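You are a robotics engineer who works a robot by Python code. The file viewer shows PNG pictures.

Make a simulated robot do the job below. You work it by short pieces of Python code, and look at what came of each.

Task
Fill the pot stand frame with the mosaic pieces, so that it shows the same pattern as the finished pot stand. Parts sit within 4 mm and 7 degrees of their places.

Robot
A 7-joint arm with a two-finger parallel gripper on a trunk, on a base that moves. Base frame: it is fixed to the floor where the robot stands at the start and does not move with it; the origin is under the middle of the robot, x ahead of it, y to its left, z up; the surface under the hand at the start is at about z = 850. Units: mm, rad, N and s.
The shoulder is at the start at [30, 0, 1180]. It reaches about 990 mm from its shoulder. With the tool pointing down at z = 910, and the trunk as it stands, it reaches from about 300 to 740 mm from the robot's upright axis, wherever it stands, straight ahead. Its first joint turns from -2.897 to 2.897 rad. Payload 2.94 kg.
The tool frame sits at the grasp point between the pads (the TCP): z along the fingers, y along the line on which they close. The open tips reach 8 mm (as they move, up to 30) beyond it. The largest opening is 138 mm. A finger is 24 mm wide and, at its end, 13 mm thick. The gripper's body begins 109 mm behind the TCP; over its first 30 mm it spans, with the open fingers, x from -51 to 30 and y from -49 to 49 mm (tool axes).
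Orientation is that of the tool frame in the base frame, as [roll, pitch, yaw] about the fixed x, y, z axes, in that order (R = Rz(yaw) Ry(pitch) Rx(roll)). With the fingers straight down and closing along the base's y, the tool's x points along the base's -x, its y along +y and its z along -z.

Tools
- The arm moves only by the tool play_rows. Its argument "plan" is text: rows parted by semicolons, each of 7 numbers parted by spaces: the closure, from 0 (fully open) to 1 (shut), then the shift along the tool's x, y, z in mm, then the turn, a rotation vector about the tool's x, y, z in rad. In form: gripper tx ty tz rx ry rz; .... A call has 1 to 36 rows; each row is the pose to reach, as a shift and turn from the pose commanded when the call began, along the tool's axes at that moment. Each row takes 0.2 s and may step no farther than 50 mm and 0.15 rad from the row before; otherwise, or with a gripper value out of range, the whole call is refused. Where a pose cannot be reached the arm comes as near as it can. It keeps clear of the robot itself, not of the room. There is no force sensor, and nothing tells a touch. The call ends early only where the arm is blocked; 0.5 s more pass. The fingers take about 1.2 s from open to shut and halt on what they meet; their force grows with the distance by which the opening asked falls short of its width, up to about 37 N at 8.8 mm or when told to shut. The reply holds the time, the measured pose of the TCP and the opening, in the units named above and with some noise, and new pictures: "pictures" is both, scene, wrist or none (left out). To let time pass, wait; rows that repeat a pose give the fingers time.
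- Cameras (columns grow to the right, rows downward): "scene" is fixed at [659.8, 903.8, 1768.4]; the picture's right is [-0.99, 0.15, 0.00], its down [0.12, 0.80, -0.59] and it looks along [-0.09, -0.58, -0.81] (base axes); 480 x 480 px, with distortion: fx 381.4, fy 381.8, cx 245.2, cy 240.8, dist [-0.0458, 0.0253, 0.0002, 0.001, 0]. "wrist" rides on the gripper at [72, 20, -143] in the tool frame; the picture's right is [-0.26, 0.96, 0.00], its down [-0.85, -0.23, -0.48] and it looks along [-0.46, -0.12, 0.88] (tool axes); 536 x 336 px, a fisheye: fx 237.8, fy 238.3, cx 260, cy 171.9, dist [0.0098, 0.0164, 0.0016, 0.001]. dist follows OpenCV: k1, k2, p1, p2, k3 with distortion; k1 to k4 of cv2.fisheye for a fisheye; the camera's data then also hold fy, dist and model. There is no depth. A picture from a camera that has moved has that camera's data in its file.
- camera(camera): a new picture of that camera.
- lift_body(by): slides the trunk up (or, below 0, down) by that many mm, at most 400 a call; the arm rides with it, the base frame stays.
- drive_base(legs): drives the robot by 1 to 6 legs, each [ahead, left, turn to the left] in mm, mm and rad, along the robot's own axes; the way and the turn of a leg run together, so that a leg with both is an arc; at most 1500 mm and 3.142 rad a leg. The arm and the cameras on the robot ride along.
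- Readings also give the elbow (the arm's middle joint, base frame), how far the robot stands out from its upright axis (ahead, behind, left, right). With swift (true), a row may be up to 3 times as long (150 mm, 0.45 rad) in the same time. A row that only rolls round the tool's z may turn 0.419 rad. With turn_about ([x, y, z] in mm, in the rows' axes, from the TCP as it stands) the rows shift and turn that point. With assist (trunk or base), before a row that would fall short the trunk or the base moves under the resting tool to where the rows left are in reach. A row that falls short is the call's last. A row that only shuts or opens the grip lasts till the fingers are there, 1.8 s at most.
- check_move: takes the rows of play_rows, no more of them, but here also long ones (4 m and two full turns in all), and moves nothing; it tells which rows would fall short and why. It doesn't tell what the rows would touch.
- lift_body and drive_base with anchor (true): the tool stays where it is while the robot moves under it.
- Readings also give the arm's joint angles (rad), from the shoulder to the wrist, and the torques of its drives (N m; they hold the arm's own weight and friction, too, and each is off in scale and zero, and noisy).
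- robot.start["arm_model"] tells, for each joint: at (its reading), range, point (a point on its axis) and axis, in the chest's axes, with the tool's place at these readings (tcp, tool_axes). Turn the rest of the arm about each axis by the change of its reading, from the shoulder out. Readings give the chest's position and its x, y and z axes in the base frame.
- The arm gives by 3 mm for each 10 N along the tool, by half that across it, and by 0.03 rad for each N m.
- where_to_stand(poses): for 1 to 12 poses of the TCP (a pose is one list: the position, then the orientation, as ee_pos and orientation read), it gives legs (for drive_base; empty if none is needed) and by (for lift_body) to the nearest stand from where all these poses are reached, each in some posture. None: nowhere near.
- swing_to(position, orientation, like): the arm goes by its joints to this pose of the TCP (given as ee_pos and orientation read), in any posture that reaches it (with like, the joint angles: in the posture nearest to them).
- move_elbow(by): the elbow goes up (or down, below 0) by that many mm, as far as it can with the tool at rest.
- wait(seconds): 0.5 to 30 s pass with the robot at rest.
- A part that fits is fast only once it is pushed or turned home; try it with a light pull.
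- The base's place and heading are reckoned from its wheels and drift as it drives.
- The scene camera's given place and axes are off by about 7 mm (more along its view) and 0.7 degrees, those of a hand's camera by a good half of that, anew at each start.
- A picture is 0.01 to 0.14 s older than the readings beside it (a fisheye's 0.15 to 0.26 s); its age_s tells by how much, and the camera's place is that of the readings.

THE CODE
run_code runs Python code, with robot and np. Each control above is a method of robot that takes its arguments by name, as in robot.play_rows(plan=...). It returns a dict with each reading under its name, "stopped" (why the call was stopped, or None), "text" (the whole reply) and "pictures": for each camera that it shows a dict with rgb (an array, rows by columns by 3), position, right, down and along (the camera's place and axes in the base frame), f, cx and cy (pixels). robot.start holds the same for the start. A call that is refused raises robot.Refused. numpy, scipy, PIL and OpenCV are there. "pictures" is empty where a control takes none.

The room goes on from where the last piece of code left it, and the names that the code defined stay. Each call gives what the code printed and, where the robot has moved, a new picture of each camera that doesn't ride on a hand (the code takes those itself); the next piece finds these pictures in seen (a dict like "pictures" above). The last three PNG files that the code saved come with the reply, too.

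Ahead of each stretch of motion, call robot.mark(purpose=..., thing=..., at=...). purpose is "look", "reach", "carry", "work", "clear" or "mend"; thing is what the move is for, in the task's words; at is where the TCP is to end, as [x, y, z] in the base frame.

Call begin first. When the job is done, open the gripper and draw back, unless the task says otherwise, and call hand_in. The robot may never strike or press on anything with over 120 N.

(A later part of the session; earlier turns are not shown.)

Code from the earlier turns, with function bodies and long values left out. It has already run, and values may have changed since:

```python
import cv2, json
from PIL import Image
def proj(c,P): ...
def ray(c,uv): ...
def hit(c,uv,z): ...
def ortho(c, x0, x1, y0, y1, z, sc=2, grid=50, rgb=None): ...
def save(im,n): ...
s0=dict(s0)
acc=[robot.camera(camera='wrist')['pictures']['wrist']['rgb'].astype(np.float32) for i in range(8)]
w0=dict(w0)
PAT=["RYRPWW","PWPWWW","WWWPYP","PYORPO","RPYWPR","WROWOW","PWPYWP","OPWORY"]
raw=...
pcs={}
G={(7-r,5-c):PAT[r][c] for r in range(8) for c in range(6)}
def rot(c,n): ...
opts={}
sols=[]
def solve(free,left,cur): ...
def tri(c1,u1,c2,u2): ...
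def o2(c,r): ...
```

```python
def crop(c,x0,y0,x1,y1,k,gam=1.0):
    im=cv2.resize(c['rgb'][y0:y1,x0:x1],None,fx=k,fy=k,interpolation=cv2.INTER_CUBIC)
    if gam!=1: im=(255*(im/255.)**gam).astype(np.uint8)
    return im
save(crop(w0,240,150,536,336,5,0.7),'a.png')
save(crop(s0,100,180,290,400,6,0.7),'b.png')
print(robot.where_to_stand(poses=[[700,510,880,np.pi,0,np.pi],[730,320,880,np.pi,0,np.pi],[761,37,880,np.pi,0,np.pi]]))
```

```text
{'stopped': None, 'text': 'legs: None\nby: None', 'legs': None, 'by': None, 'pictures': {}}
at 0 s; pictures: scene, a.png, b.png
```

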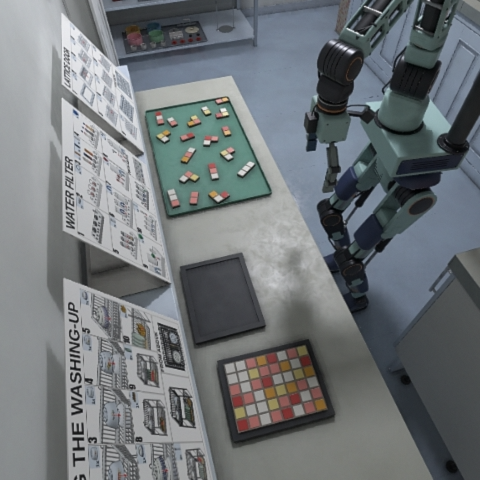

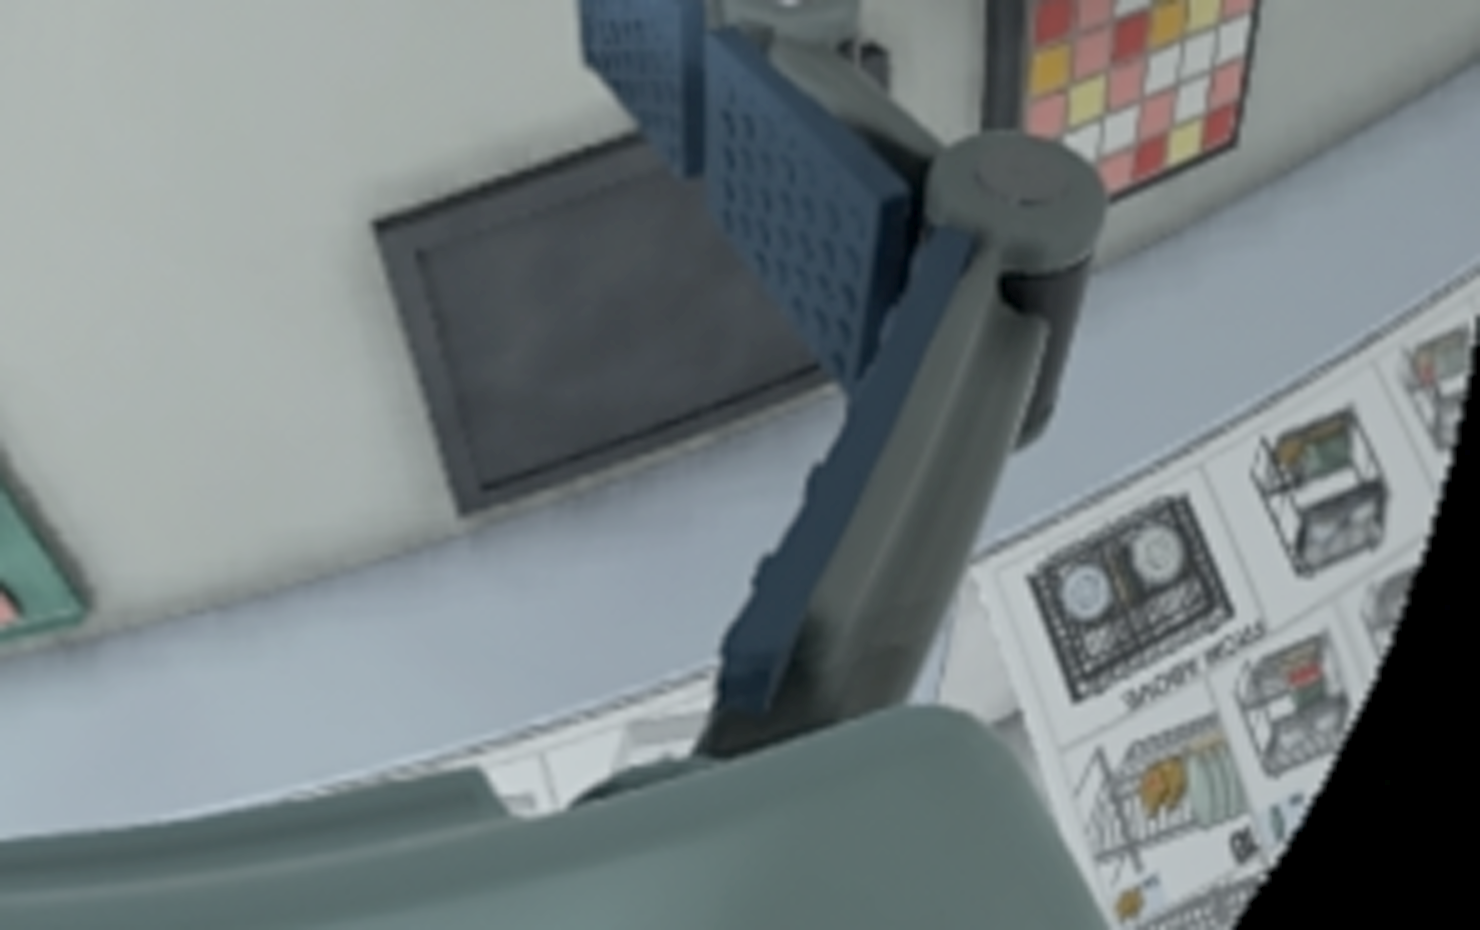

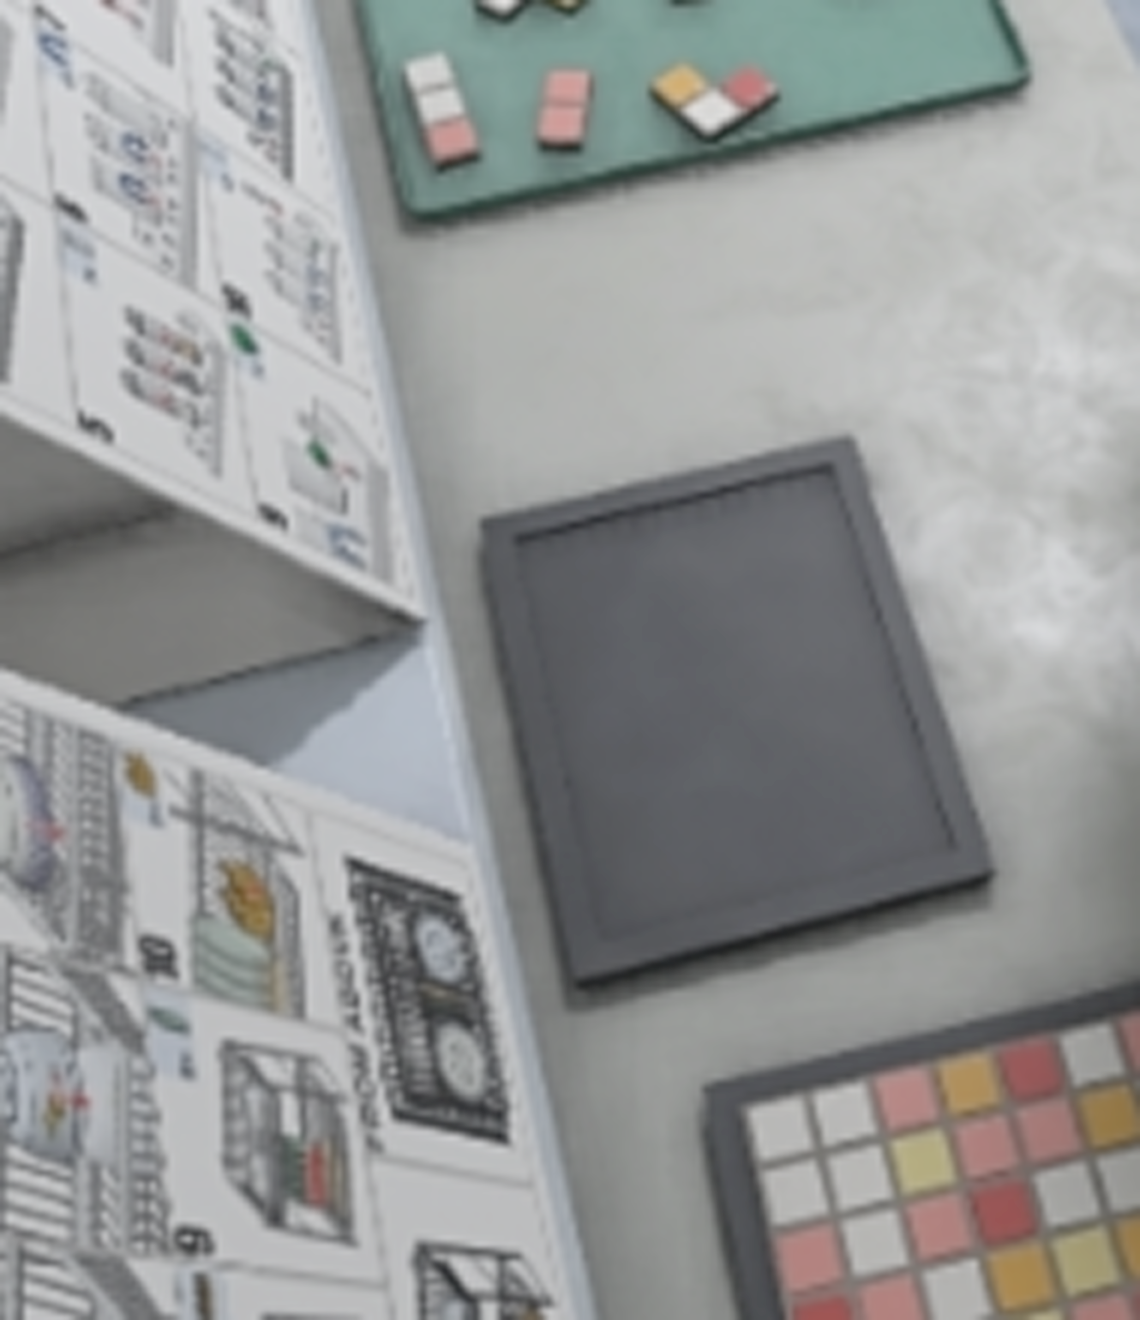

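```python
def wp(c,r): return [240+(c+.5)/5-.5,150+(r+.5)/5-.5]
def sp(c,r): return [100+(c+.5)/6-.5,180+(r+.5)/6-.5]
for n,a,b in[('poster corner',(470,848),(975,567)),('rack c1',(348,860),(1075,700)),('rack c2',(458,898),(1032,577)),('rack c3',(508,1140),(1185,495)),('rack c4',(395,1115),(1233,612)),('frame far right top',(483,522),(461,517)),('tray far left',(410,215),(88,612))]:
    print(n,tri(s0,sp(*a),w0,wp(*b)))
print(hit(w0,[wp(200,610),wp(460,532),wp(800,402),wp(1200,225),wp(1470,65)],850))
print(hit(s0,[sp(330,100),sp(440,590),sp(520,960),sp(605,1310)],850))
# poster top corners in the scene
print(hit(s0,[[64,278],[63,231],[62,99]],1300))
print(hit(w0,[[1400/3,88/3],[900/3,218/3],[500/3,405/3],[200/3,575/3]],850))
print(hit(s0,[[1295/3,1435/3],[1030/3,905/3],[860/3,560/3],[695/3,230/3]],850))
```

```text
poster corner (array([752.17729481, 529.98439238, 982.25456557]), np.float64(1.5284686808920143))
rack c1 (array([ 786.23483924,  558.56467761, 1047.55142969]), np.float64(0.07767407722526447))
rack c2 (array([756.05669247, 555.07645723, 996.14239869]), np.float64(0.9177043833672743))
rack c3 (array([743.96686231, 644.56193516, 996.08695692]), np.float64(0.6068657357681724))
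rack c4 (array([ 773.44048221,  648.49919053, 1047.76152028]), np.float64(0.20862287389780768))
frame far right top (array([751.67653374, 310.43577811, 865.36450516]), np.float64(0.4405817028939775))
tray far left (array([779.08251508, 112.82715014, 857.16335231]), np.float64(4.776270755780759))
[[ 800.26756788  169.97045193  850.        ]
 [ 781.80821383  311.52817635  850.        ]
 [ 755.84154096  500.90539414  850.        ]
 [ 731.87522898  780.08643809  850.        ]
 [ 694.18999929 1046.18774564  850.        ]]
[[821.56718648  14.32998402 850.        ]
 [775.28640261 334.53316276 850.        ]
 [750.27394882 520.32711669 850.        ]
 [727.4995018  666.45339087 850.        ]]
[[ 874.10434551  589.81438864 1300.        ]
 [ 886.34673037  501.71423799 1300.        ]
 [ 935.81063095  133.61856568 1300.        ]]
[[ 297.6270668   673.81818329  850.        ]
 [ 336.79631197  310.02671388  850.        ]
 [ 377.15661883   52.72353175  850.        ]
 [ 422.06989617 -293.20887499  850.        ]]
[[ 268.21680438  901.80533321  850.        ]
 [ 327.26792107  479.1177894   850.        ]
 [ 384.80005133   39.19877678  850.        ]
 [ 476.89182981 -656.11959928  850.        ]]
at 0 s; pictures: none, as the robot has not moved
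```

```python
import time, os
print(os.cpu_count())
r=robot.camera(camera='wrist'); print(r['text']); print(r.keys())
P=np.array([robot.camera(camera='wrist')['pictures']['wrist']['position'] for i in range(6)]); print(P)
print([m for m in dir(robot) if not m.startswith('_')])
import scipy; print(scipy.__version__, cv2.__version__)
for p in ([[700,510,880,np.pi,0,np.pi]],[[798,-398,885,np.pi,0,np.pi]],[[761,37,885,np.pi,0,np.pi]]):
    print(robot.where_to_stand(poses=p)['text'])
```

```text
2
taken
dict_keys(['stopped', 'text', 'taken', 'pictures'])
[[ 290.1  254.  1246.6]
 [ 290.1  254.  1246.6]
 [ 290.1  254.  1246.6]
 [ 290.1  254.  1246.6]
 [ 290.1  254.  1246.6]
 [ 290.1  254.  1246.6]]
['Refused', 'start']
1.16.1 4.12.0
legs: None
by: None
legs: [[150.0, -450.0, 0.0]]
by: 0.0
legs: [[75.0, 0.0, 0.0]]
by: 0.0
at 0 s; pictures: scene
```

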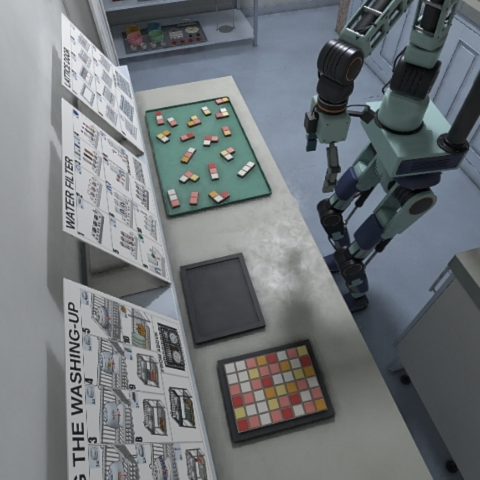

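```python
for z in (850,900,950): print(z,hit(s0,[[1367/3,768/3],[1439/3,742/3],[1439/3,890/3]],z).round())
print(hit(s0,[[1215/3,1150/3],[1353/3,1410/3]],0).round())
print(hit(s0,[[1185/3,1060/3],[1385/3,1439/3]],100).round())
from scipy.spatial.transform import Rotation as Rot
from scipy.optimize import least_squares
AM=robot.start['arm_model']; q_at=np.array(AM['at']); A_pt=np.array(AM['point']); A_ax=np.array(AM['axis']); A_ax/=np.linalg.norm(A_ax,axis=1)[:,None]
q_rng=np.array(AM['range'])
def fk(q,all=False):
    R=np.eye(3);t=np.zeros(3);pts=[]
    for i in range(7):
        pts.append(R@A_pt[i]+t)
        Ri=Rot.from_rotvec(A_ax[i]*(q[i]-q_at[i])).as_matrix()
        t=t+R@(A_pt[i]-Ri@A_pt[i]);R=R@Ri
    p=R@np.array(AM['tcp'])+t; Rt=R@np.array(AM['tool_axes']).T
    return (p,Rt,np.array(pts)) if all else (p,Rt)
for q4 in (0.035,0.2,0.4,0.6,0.8,1.0):
    q=q_at.copy();q[3]=q4;p,R,pts=fk(q,True);print(q4,np.linalg.norm(pts[5]-pts[1]))
for p in ([[700,510,880,np.pi,0,np.pi]],[[690,480,880,np.pi,0,np.pi]],[[650,480,880,np.pi,0,np.pi]],[[720,400,880,np.pi,0,np.pi]],[[725,330,880,np.pi,0,np.pi]],[[695,500,900,np.pi,0,np.pi]]):
    print(p,robot.where_to_stand(poses=p)['text'])
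```

```text
850 [[ -45.  388.  850.]
 [-132.  371.  850.]
 [ -47.  524.  850.]]
900 [[ -6. 416. 900.]
 [-89. 400. 900.]
 [ -8. 545. 900.]]
950 [[ 32. 445. 950.]
 [-45. 429. 950.]
 [ 30. 565. 950.]]
[[-135.  530.    0.]
 [-184.  885.    0.]]
[[ -97.  418.  100.]
 [-162.  922.  100.]]
0.035 711.1022633810596
0.2 713.2928041621998
0.4 709.4452799236279
0.6 698.5106395228578
0.8 680.5982068017034
1.0 655.8870789529149
[[700, 510, 880, 3.141592653589793, 0, 3.141592653589793]] legs: None
by: None
[[690, 480, 880, 3.141592653589793, 0, 3.141592653589793]] legs: None
by: None
[[650, 480, 880, 3.141592653589793, 0, 3.141592653589793]] legs: [[75.0, 75.0, 0.0], [0.0, 0.0, 0.262]]
by: 0.0
[[720, 400, 880, 3.141592653589793, 0, 3.141592653589793]] legs: None
by: None
[[725, 330, 880, 3.141592653589793, 0, 3.141592653589793]] legs: [[75.0, 75.0, 0.0]]
by: 0.0
[[695, 500, 900, 3.141592653589793, 0, 3.141592653589793]] legs: None
by: None
at 0 s; pictures: scene
```

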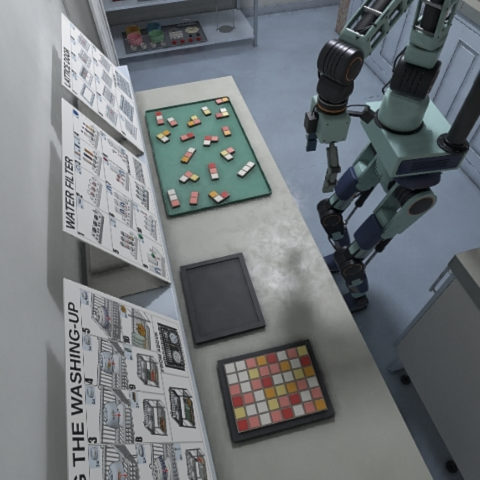

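```python
TH=np.radians(7.5)
def R2(a): return np.array([[np.cos(a),-np.sin(a)],[np.sin(a),np.cos(a)]])
def uv2xy(p): return R2(TH)@np.asarray(p,float)
def xy2uv(p): return np.asarray(p,float)@R2(TH)
ST={'r':robot.start}; VIEWS=[]; LOG=[]; EPOCH=[0]
def pose(r=None):
    r=r or ST['r']; return np.array(r['ee_pos'],float),Rot.from_euler('xyz',r['orientation']).as_matrix()
def snap(tag,n=4):
    cs=[robot.camera(camera='wrist')['pictures']['wrist'] for i in range(n)]
    c=dict(cs[-1]); c['f32']=np.mean([k['rgb'].astype(np.float32) for k in cs],0); c['rgb']=np.clip(c['f32']+.5,0,255).astype(np.uint8)
    c['dif']=float(np.abs(cs[0]['rgb'].astype(float)-cs[-1]['rgb']).mean())
    c['tp'],c['tR']=pose(); c['tag']=tag; c['w']=ST['r']['gripper_width']; c['ep']=EPOCH[0]; c['q']=ST['r']['joint angles']; VIEWS.append(c); return c
def drive_to(u,v,h=TH):
    x,y,a=ST['r']['robot x, y, heading']; d=uv2xy([u,v])-[x,y]; l=R2(-(a+h)/2)@d
    r=robot.drive_base(legs=[[float(l[0]),float(l[1]),float(h-a)]]); ST['r']=r; EPOCH[0]+=1
    x,y,a=r['robot x, y, heading']; print('base uv',xy2uv([x,y]).round(1),a,r['stopped']); return r
w0['tp'],w0['tR']=pose(); w0['tag']='start'; w0['w']=138; w0['ep']=0; w0['f32']=w0['rgb'].astype(np.float32); VIEWS.append(w0)
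e=uv2xy([83,90])+R2(TH)@np.array([365,234])
robot.mark(purpose='reach',thing='mosaic piece (pink-white-white bar)',at=[float(e[0]),float(e[1]),1103.])
r=drive_to(83,90); print(r['text'])
c=snap('s1'); print(c['dif'],c['position'])
save(crop(c,0,0,536,336,3),'a.png')
```

```text
base uv [86.  89.4] 0.13 None
t: 1.7
ee_pos: [403.8, 380.2, 1103.7]
orientation: [3.141, 0.0, -3.013]
gripper_width: 138.0
joint angles: [-0.833, 0.166, -0.241, 1.962, 0.047, 1.019, 0.571]
joint torques: [0.63, -11.26, -0.32, -7.19, 0.17, 0.33, -0.12]
elbow: [163.8, 173.9, 1530.4]
trunk travel left (down, up): [-400.0, 54.0]
robot x, y, heading: [73.6, 99.9, 0.13]
stands out: [414.0, 283.0, 328.0, 283.0]
chest position: [74.0, 100.7, 1179.9]
chest axes: [[0.9916, 0.129, -0.0001], [-0.129, 0.9916, -0.0002], [0.0001, 0.0002, 1.0]]
2.865321828358209 [ 328.8  389.7 1247. ]
at 2 s; pictures: scene, a.png
```

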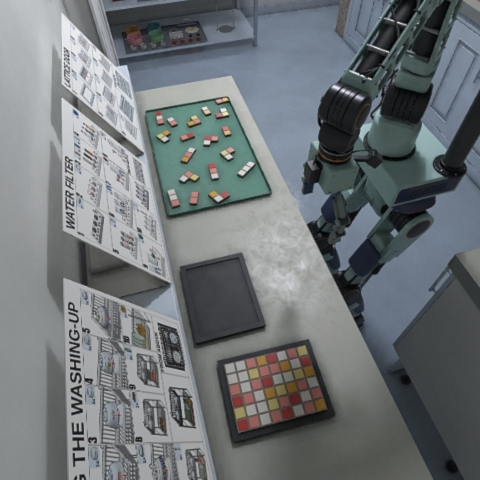

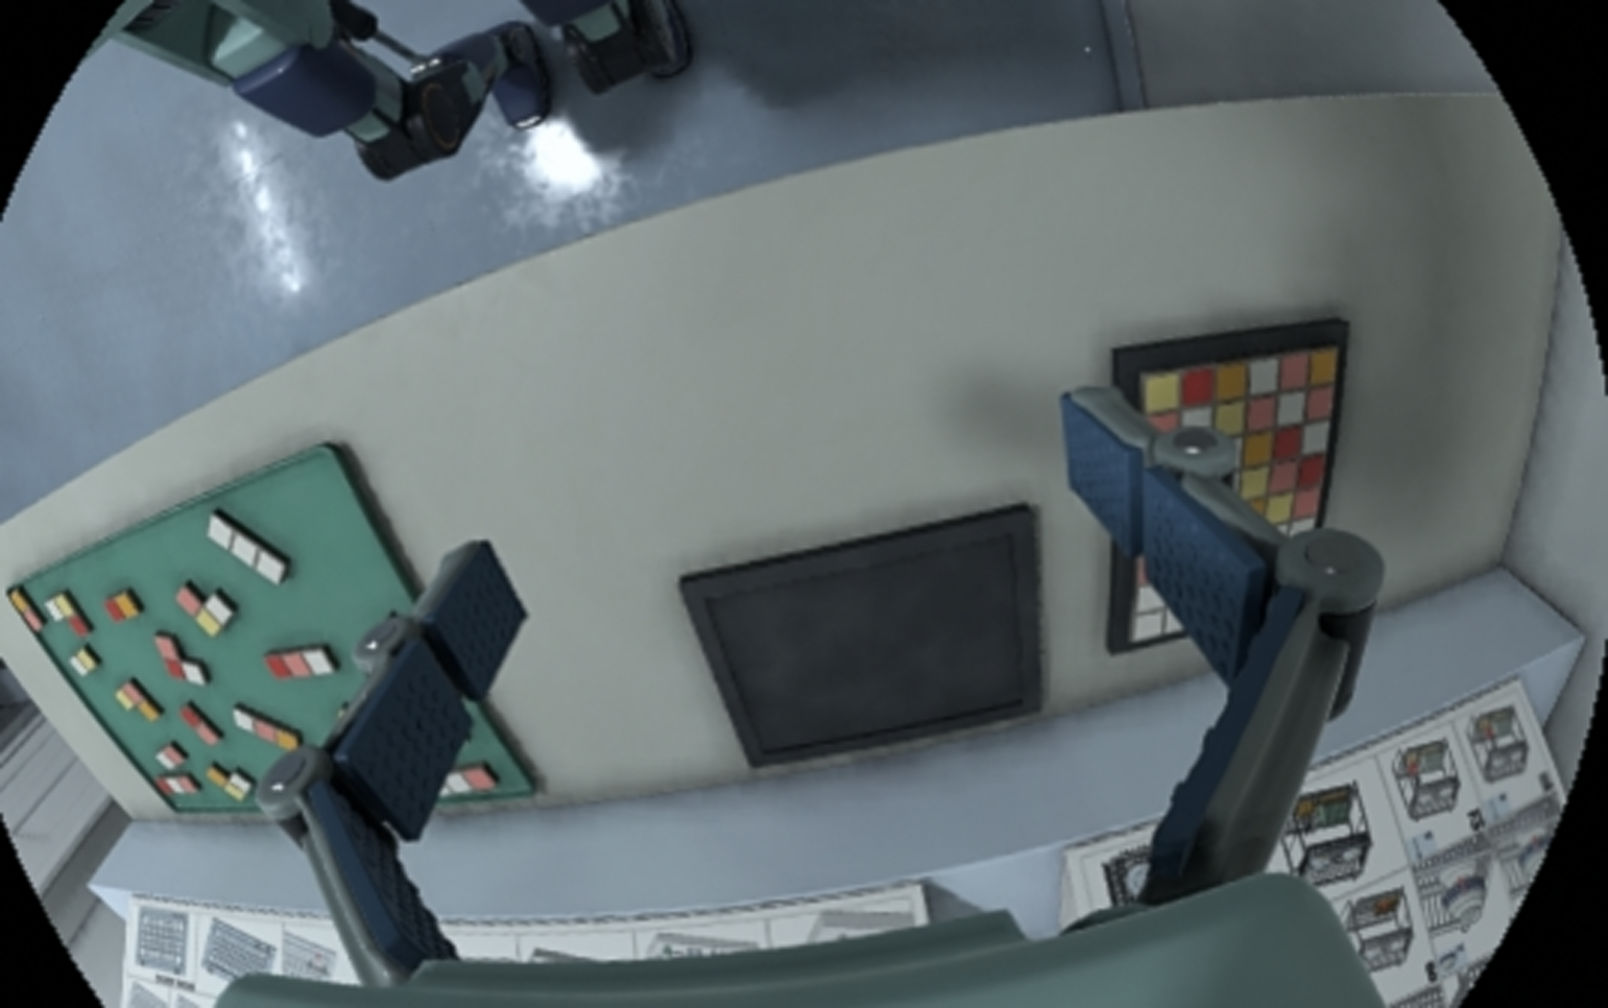

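```python
def Rdown(psi): return Rot.from_euler('xyz',[np.pi,0,psi]).as_matrix()
def baseT(r=None):
    x,y,a=(r or ST['r'])['robot x, y, heading']; return np.array([x,y,0.]),Rot.from_euler('z',a).as_matrix()
CMD={'p':pose()[0],'psi':np.pi+0.129,'g':138.,'R':Rdown(np.pi+0.129)}
def P3(u,v,z): return np.r_[uv2xy([u,v]),z]
def make_path(wps,blend=25,vmax=46,wmax=0.14,acc=16,vend=None):
    # wps: list of (p,psi,g); rounded corners, eased speed
    K=[np.r_[CMD['p'],CMD['psi'],CMD['g']]]+[np.r_[w[0],w[1],w[2]] for w in wps]
    def ln(d): return max(np.linalg.norm(d[...,:3]),abs(d[3])*vmax/wmax,1e-6)
    pts=[K[0]]
    for i in range(1,len(K)-1):
        a,b=K[i]-K[i-1],K[i+1]-K[i]; la,lb=ln(a),ln(b)
        bl=blend[i-1] if hasattr(blend,'__len__') else blend
        A=K[i]-a*min(bl/la,0.5);B=K[i]+b*min(bl/lb,0.5)
        for t in np.linspace(0,1,12): pts.append((1-t)**2*A+2*t*(1-t)*K[i]+t*t*B)
    pts.append(K[-1]); pts=np.array(pts)
    s=np.r_[0,np.cumsum([ln(d) for d in np.diff(pts,axis=0)])]; S=s[-1]
    for n in range(1,200):
        v=np.minimum(vmax,np.minimum(acc*(np.arange(n)+0.7),(vend or acc)*(np.arange(n)[::-1]+0.5)))
        if v.sum()>=S: break
    ss=np.cumsum(v)*S/v.sum()
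    return np.stack([np.interp(ss,s,pts[:,j]) for j in range(5)],1)
def rows_of(path,tilt=None):
    out=[];R0=CMD['R'];n=len(path)
    t0=CMD.get('tilt',np.zeros(2)); t1=t0 if tilt is None else np.asarray(tilt)
    for i,k in enumerate(path):
        tt=t0+(t1-t0)*(i+1)/n
        R=Rot.from_rotvec([tt[0],tt[1],0]).as_matrix()@Rdown(k[3])
        d=R0.T@(k[:3]-CMD['p']); rv=Rot.from_matrix(R0.T@R).as_rotvec()
        dz=-(k[3]-CMD['psi'])
        if abs(dz)>2.5 and rv[2]*dz<0: rv=rv*(1-2*np.pi/np.linalg.norm(rv))
        out.append('%.4f %.2f %.2f %.2f %.5f %.5f %.5f'%(np.clip(1-k[4]/138,0,1),*d,*rv))
    return '; '.join(out),R,t1
def play(path,tilt=None,check=False):
    path=np.asarray(path,float); assert len(path)<=36,len(path)
    plan,R,t1=rows_of(path,tilt)
    if check: return robot.check_move(plan=plan)['text']
    r=robot.play_rows(plan=plan); ST['r']=r
    CMD.update(p=path[-1,:3].copy(),psi=path[-1,3],g=path[-1,4],R=R,tilt=t1)
    p,Rm=pose(); e=p-CMD['p']; er=Rot.from_matrix(Rm@Rdown(CMD['psi']).T).as_rotvec()
    LOG.append(dict(cmd=dict(CMD),r={k:v for k,v in r.items() if k not in('pictures','text')}))
    print('t %.1f rows %d uvz'%(r['t'],len(path)),np.r_[xy2uv(p[:2]),p[2]].round(1),'err',e.round(1),'rot',(er*1000).round(0),'w',r['gripper_width'],'q',np.round(r['joint angles'],2),'STOP '+str(r['stopped']) if r['stopped'] else '')
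    if r['stopped']: print(r['text']); raise RuntimeError('stopped')
    return r
def mark(purpose,thing,p): robot.mark(purpose=purpose,thing=thing,at=[round(float(x),1) for x in p])
D=np.radians
p=P3(625,215,965)
path=make_path([(p,D(160)+TH,46)])
print(play(path,check=True))
mark('reach','mosaic piece (pink-white-white bar)',P3(759,-63,890))
r=play(path); print(r['text'])
c=snap('pass1'); print(c['dif'])
save(crop(c,0,0,536,336,3,0.8),'a.png')
```

```text
every row is in reach
t 4.0 rows 9 uvz [623.8 213.6 964.9] err [-1.  -1.5 -0.1] rot [-1.  1.  1.] w 45.6 q [-0.47  0.66 -0.3   1.67  0.25  0.85  0.4 ] 
t: 4.0
ee_pos: [590.6, 293.2, 964.9]
orientation: [-3.14, -0.001, 2.924]
gripper_width: 45.6
joint angles: [-0.466, 0.665, -0.305, 1.667, 0.246, 0.852, 0.405]
joint torques: [0.22, -17.24, -1.99, -6.82, 0.06, 0.17, -0.02]
elbow: [314.2, 236.6, 1443.6]
joints allow a turn about the tool's z of: [3.142, -4.363]
trunk travel left (down, up): [-400.0, 54.0]
robot x, y, heading: [73.8, 100.3, 0.13]
stands out: [592.0, 283.0, 283.0, 283.0]
chest position: [74.0, 100.9, 1179.9]
chest axes: [[0.9916, 0.1291, 0.0001], [-0.1291, 0.9916, 0.0], [-0.0001, 0.0, 1.0]]
5.751621357498223
at 4 s; pictures: scene, a.png
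```

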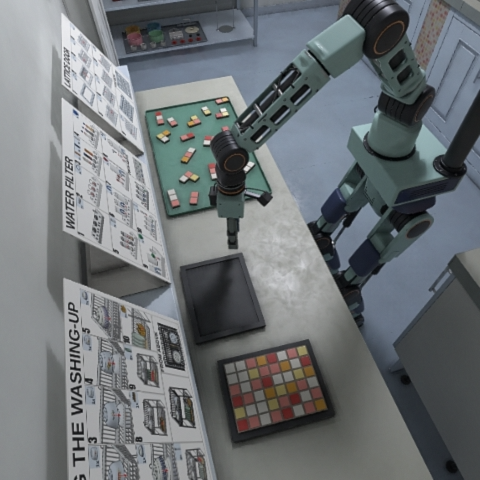

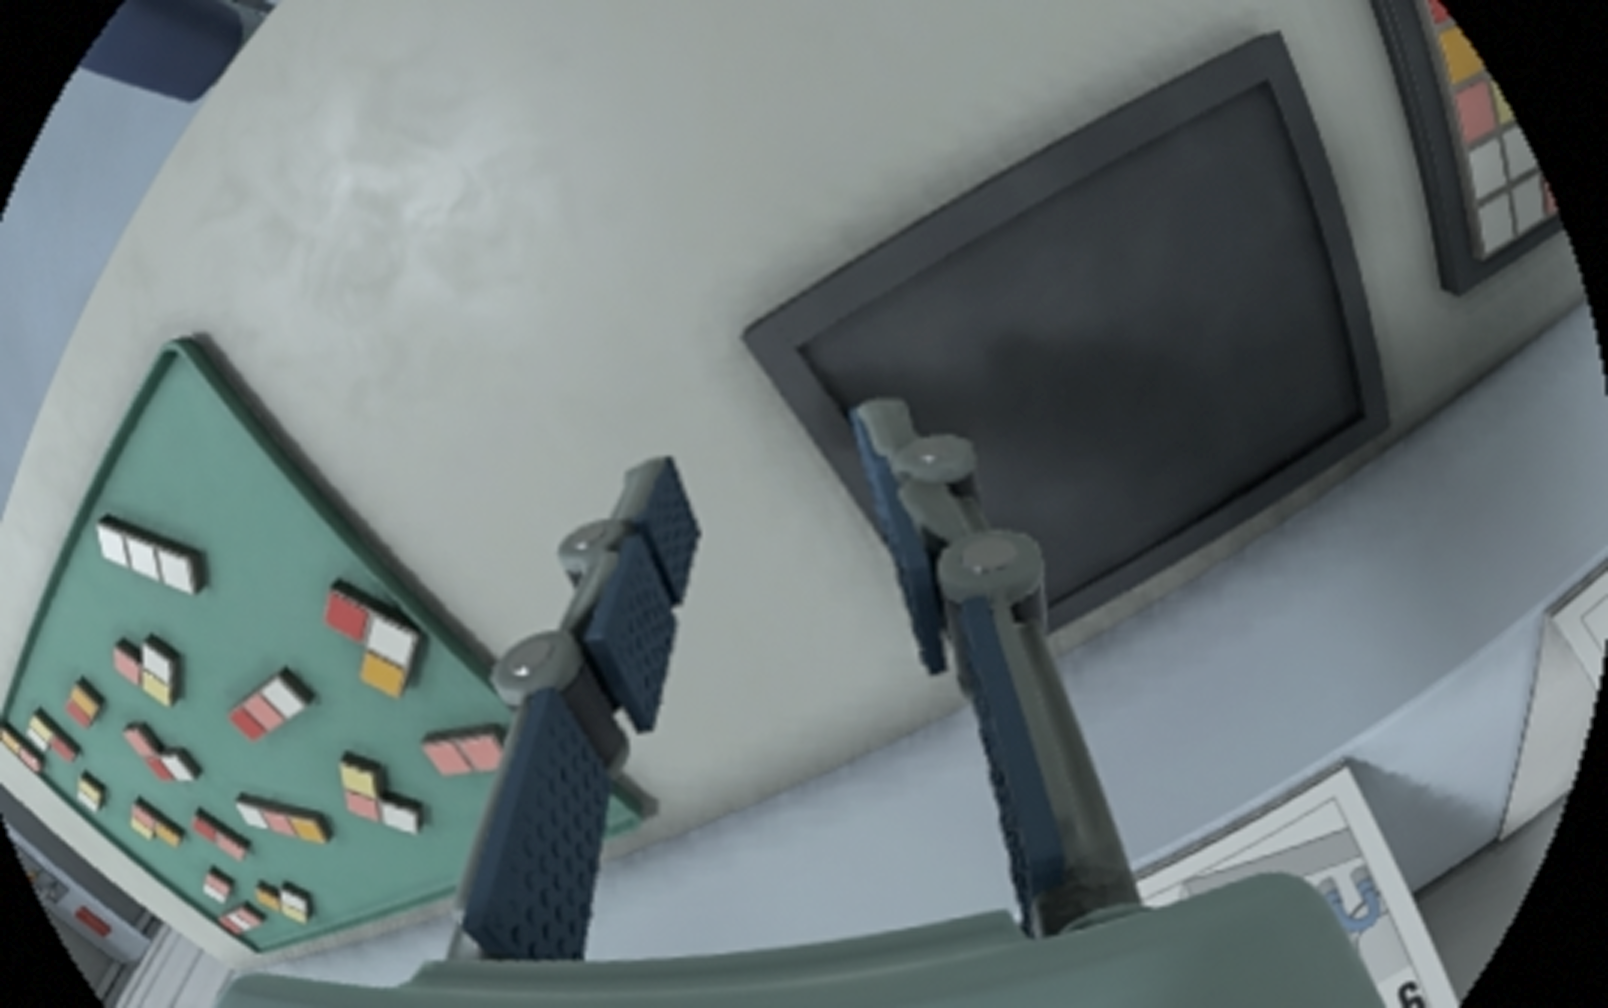

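```python
cs=[robot.camera(camera='wrist')['pictures']['wrist'] for i in range(6)]
print([round(float(k['rgb'].mean()),2) for k in cs],[k['age_s'] for k in cs]); print([round(float(np.abs(cs[i]['rgb'].astype(float)-cs[i+1]['rgb']).mean()),2) for i in range(5)])
def tool_cam(c):
    t=dict(c); R=c['tR']; t['position']=R.T@(c['position']-c['tp'])
    for k in('right','down','along'): t[k]=R.T@c[k]
    return t
tc=tool_cam(c); print([tc[k].round(4) for k in('position','right','down','along')])
def hitp(c,uv,ax,val):
    d=ray(c,uv); t=(val-c['position'][ax])/d[:,ax]; return c['position']+d*t[:,None]
def px3(l): return (np.array(l,float)+.5)/3-.5
print(hitp(tc,px3([[668,458],[850,410],[905,400],[497,680],[1040,562],[560,550],[975,455]]),0,12).round(1))
print(hitp(tc,px3([[700,533]]),0,-12).round(1))
t0=tool_cam(w0)
print(hitp(t0,px3([[488,541],[1063,396]]),0,12).round(1),hitp(t0,px3([[527,615],[1069,487]]),0,-12).round(1))
c=snap('pass1b',8); VIEWS.pop(-2); print(c['dif'])
save(crop(c,170,110,350,250,8,0.7),'a.png')
save(ortho(c,530,800,250,570,865,4,rgb=(255*(c['f32']/255)**0.55).astype(np.uint8)),'b.png')
```

```text
[103.36, 98.47, 98.98, 98.54, 92.19, 100.16] [0.195, 0.195, 0.195, 0.195, 0.195, 0.195]
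[4.91, 0.9, 0.88, 6.37, 7.99]
[array([  71.499 ,   22.8116, -142.7651]), array([-0.2591,  0.9658,  0.0032]), array([-0.8502, -0.2266, -0.4753]), array([-0.4584, -0.1259,  0.8798])]
[[ 12.  -22.1  15.1]
 [ 12.   23.2  16.6]
 [ 12.   36.4  14.6]
 [ 12.  -40.8 -61.2]
 [ 12.   44.7 -60.3]
 [ 12.  -40.9 -20.4]
 [ 12.   44.2 -22.2]]
[[-12.  -22.1  19. ]]
[[ 12.  -70.   -2.9]
 [ 12.   67.1  -2.5]] [[-12.  -71.4  -0.5]
 [-12.   67.2  -0.2]]
1.0385238983653162
at 4 s; pictures: a.png, b.png
```

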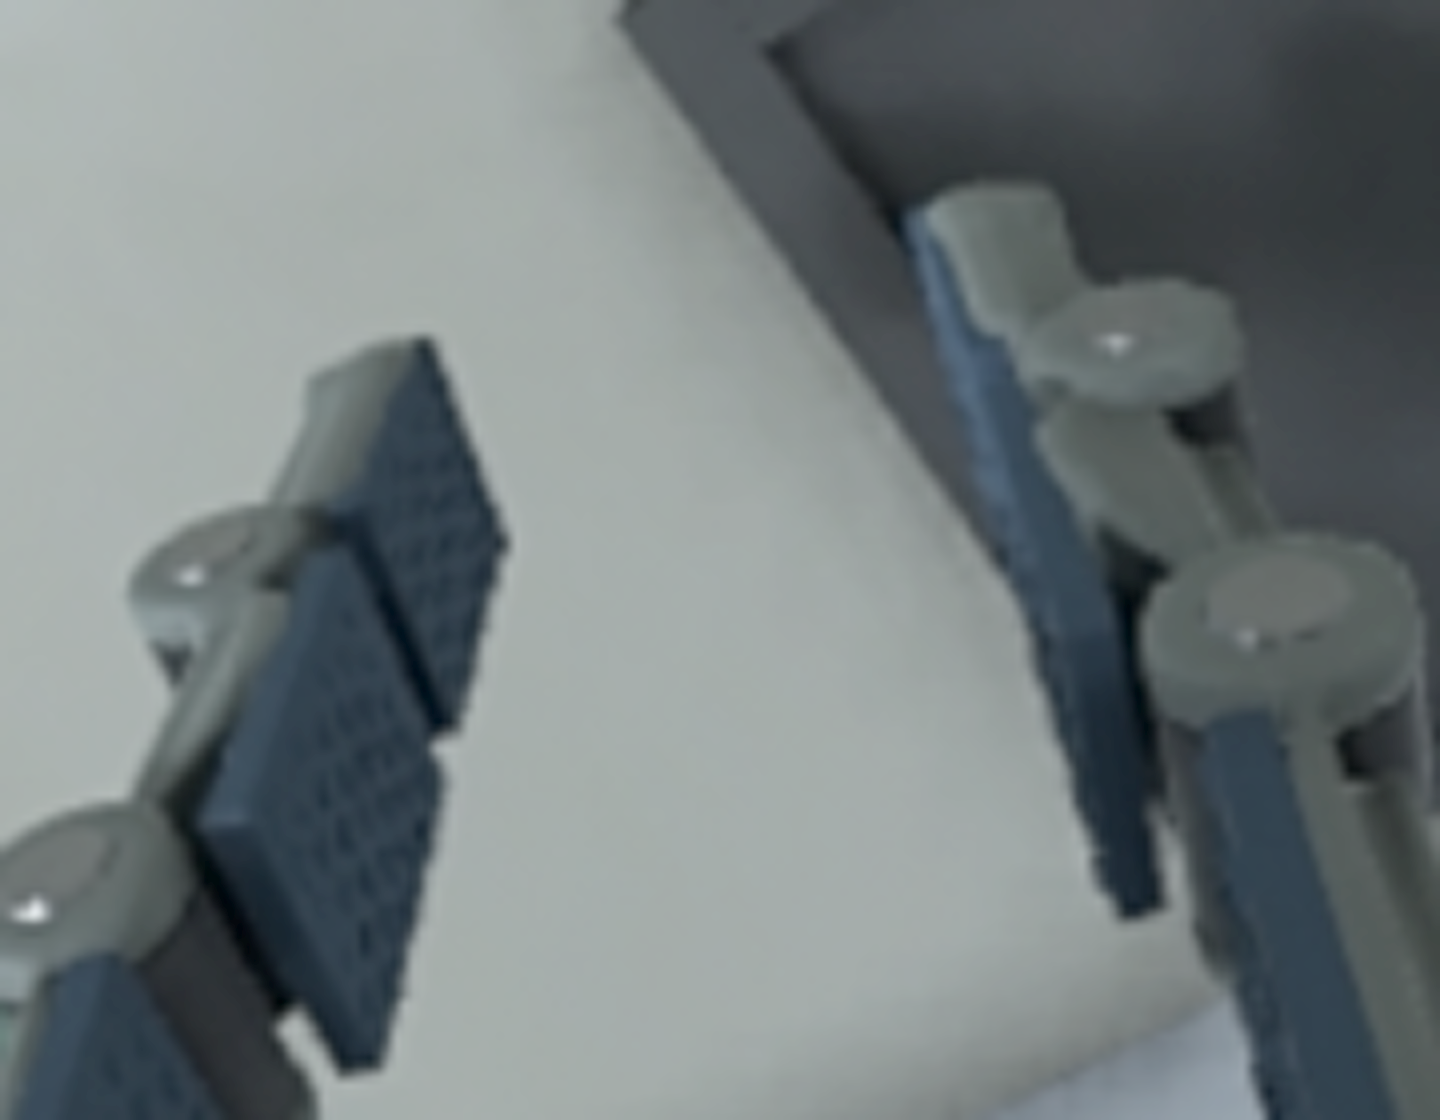

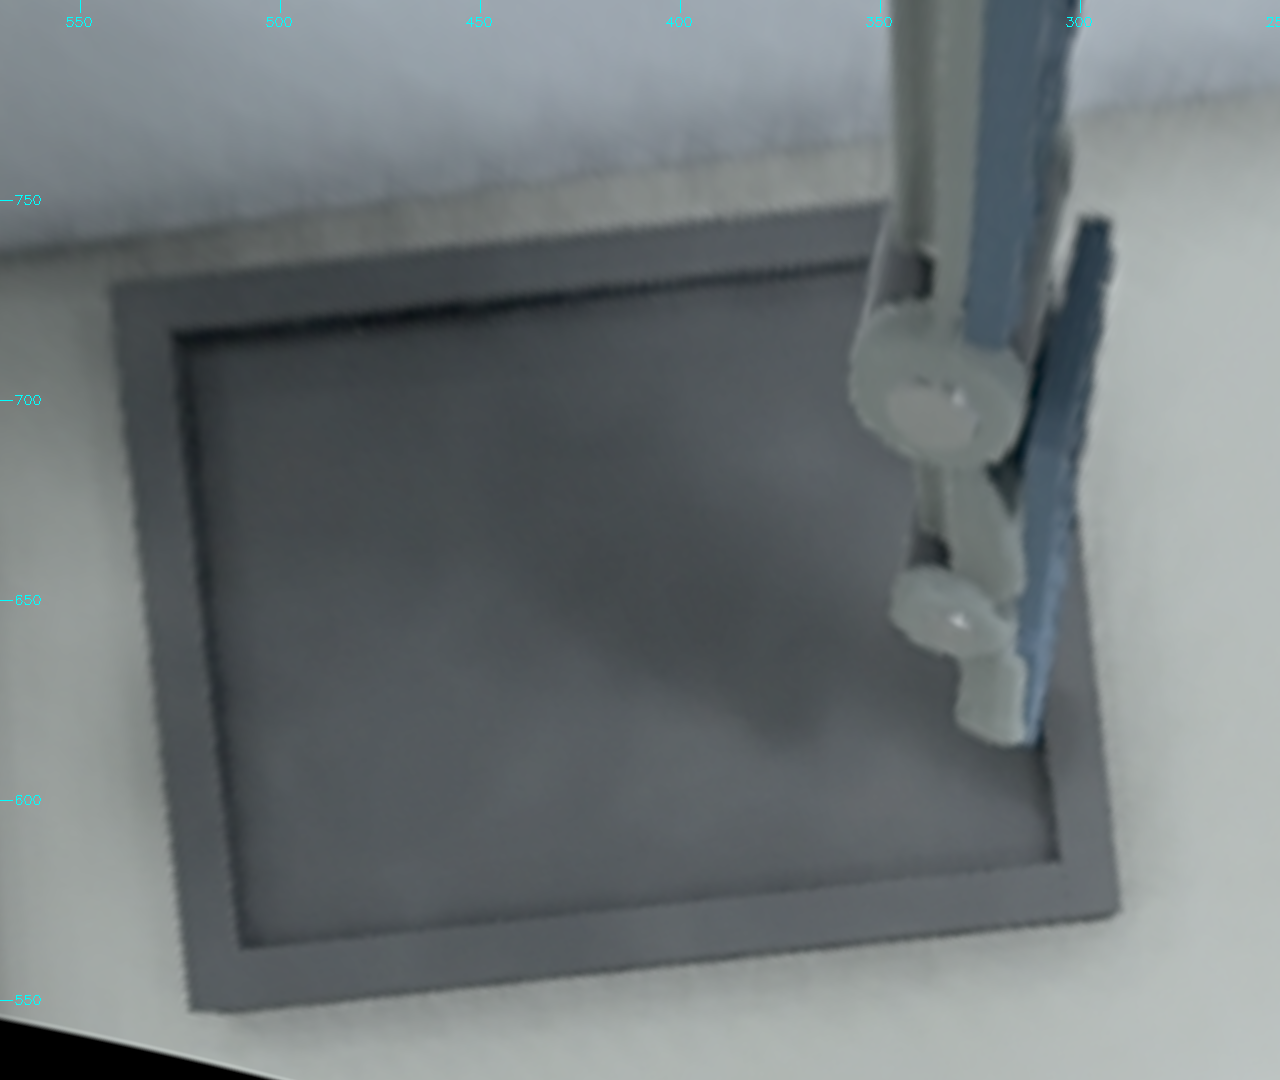

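```python
for v in VIEWS:
    t=tool_cam(v); print(v['tag'],[t[k].round(4).tolist() for k in('position','right','down','along')])
r=ST['r']
def fk_world(r):
    p,R=fk(np.array(r['joint angles'])); C=np.array(r['chest axes']).T
    return np.array(r['chest position'])+C@p, C@R
print(fk_world(r)[0],r['ee_pos'],CMD['p'])
print(fk_world(robot.start)[0],robot.start['ee_pos'])
k=robot.camera(camera='wrist'); print(k['text'],k['taken'],k['pictures']['wrist']['position'])
```

```text
start [[73.0884, 19.5583, -143.5116], [-0.2632, 0.9647, -0.0029], [-0.8485, -0.2329, -0.4754], [-0.4592, -0.1227, 0.8799]]
s1 [[73.1625, 19.1244, -143.2887], [-0.2613, 0.9653, 0.0006], [-0.8493, -0.2296, -0.4754], [-0.4588, -0.1248, 0.8798]]
pass1b [[71.499, 22.8116, -142.7651], [-0.2591, 0.9658, 0.0032], [-0.8502, -0.2266, -0.4753], [-0.4584, -0.1259, 0.8798]]
[591.72175721 295.09623799 964.41416114] [590.6, 293.2, 964.9] [591.58990703 294.73951533 965.        ]
[ 362.93345441  235.9125546  1102.88091877] [363.2, 234.4, 1103.1]
taken  [ 525.9  331.1 1107.7]
at 4 s; pictures: none, as the robot has not moved
```

```python
def snap(tag,n=6):
    cs=[robot.camera(camera='wrist')['pictures']['wrist'] for i in range(n)]
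    c=dict(cs[-1]); c['f32']=np.mean([k['rgb'].astype(np.float32) for k in cs],0); c['rgb']=np.clip(c['f32']+.5,0,255).astype(np.uint8)
    c['tp'],c['tR']=pose(); c['tag']=tag; c['w']=ST['r']['gripper_width']; c['ep']=EPOCH[0]
    c['rd']={k:v for k,v in ST['r'].items() if k not in('pictures','text')}; c['cmd']=dict(CMD); VIEWS.append(c); return c
VIEWS[-1]['rd']={k:v for k,v in ST['r'].items() if k not in('pictures','text')}; VIEWS[-1]['cmd']=dict(CMD)
p=np.array([758,41,930.])
path=make_path([(p,D(101),40)])
print(play(path,check=True))
mark('reach','mosaic piece (pink-white-white bar)',[760,41,885])
r=play(path); print(fk_world(r)[0]-CMD['p'])
c=snap('hov1',10)
save(crop(c,0,0,536,336,3,0.8),'a.png')
save(crop(c,190,60,330,200,9,0.7),'b.png')
```

```text
every row is in reach
t 6.8 rows 11 uvz [755.9 -60.1 929.2] err [-0.7 -1.9 -0.8] rot [5. 3. 4.] w 40.3 q [-0.01  1.11 -0.53  0.98  0.52  1.17  1.03] 
[-0.8127935  -0.64579565 -1.21583409]
at 7 s; pictures: scene, a.png, b.png
```

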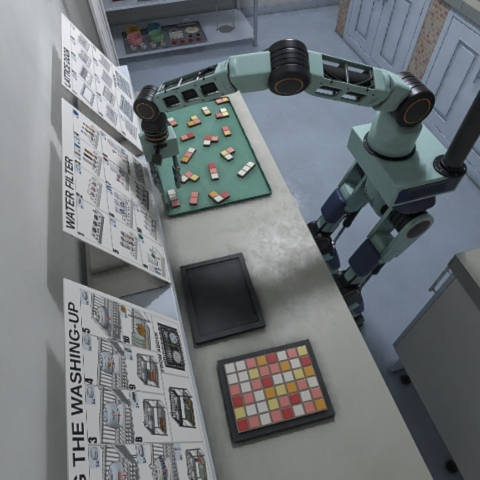

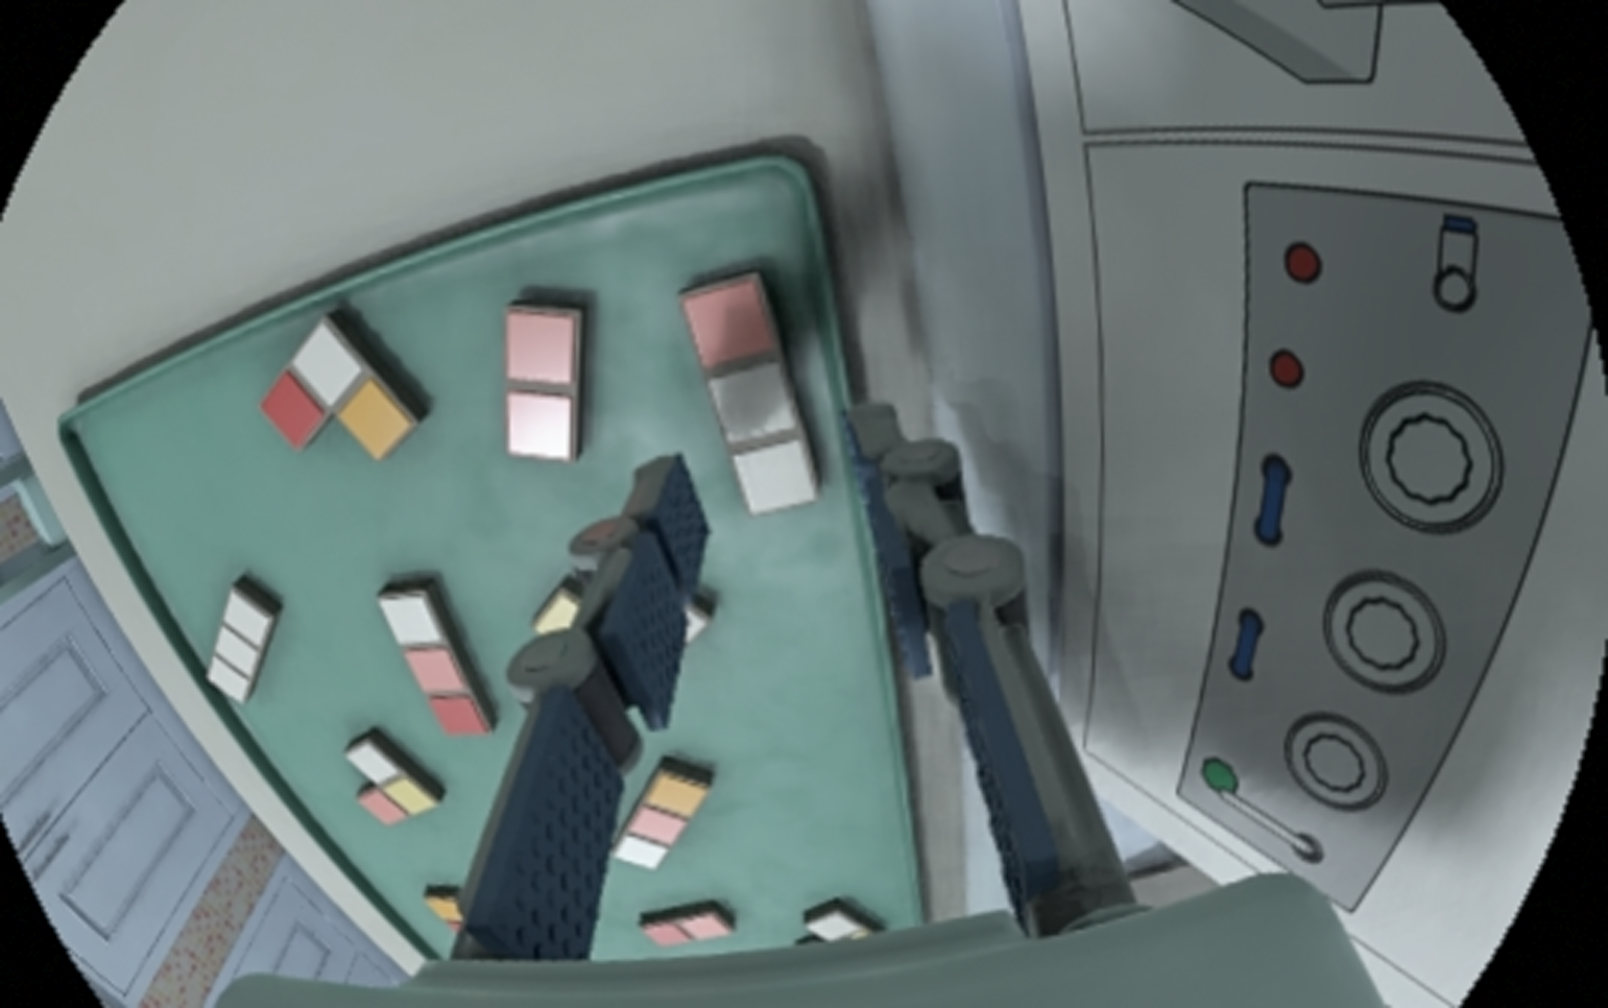

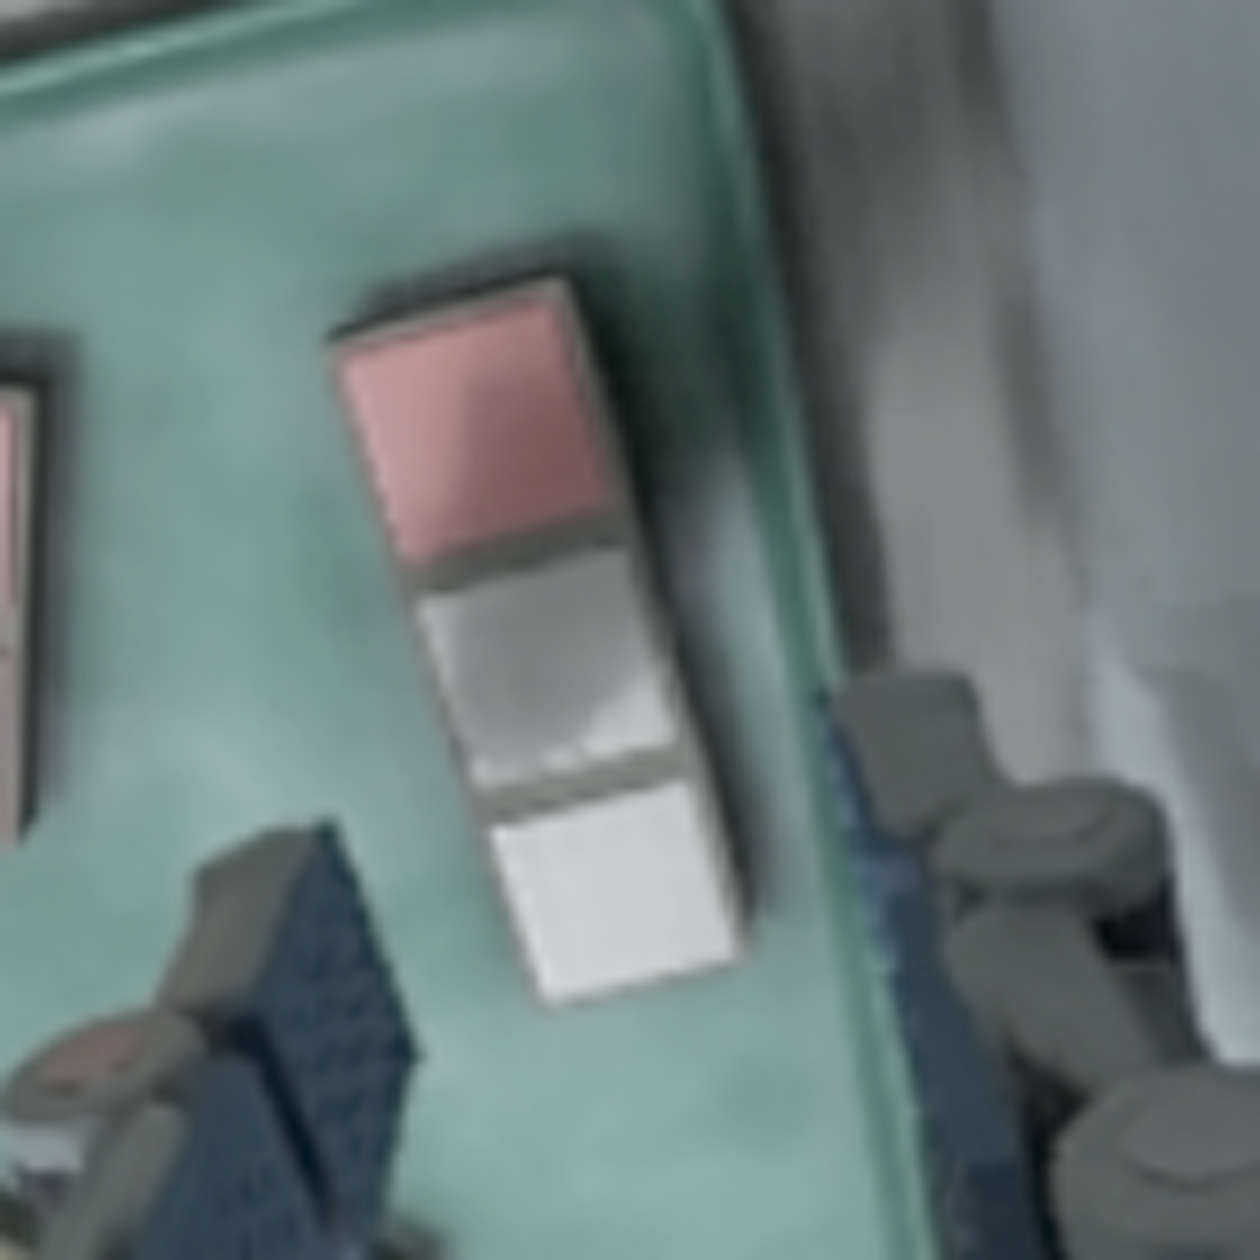

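```python
from scipy.ndimage import map_coordinates, gaussian_filter1d
save(ortho(c,590,800,-110,110,863,6),'a.png')
save(ortho(VIEWS[2],440,820,-300,110,863,3.4),'b.png')
save(ortho(VIEWS[1],440,820,-450,110,863,2.6),'c.png')
```

```text
at 7 s; pictures: a.png, b.png, c.png
```

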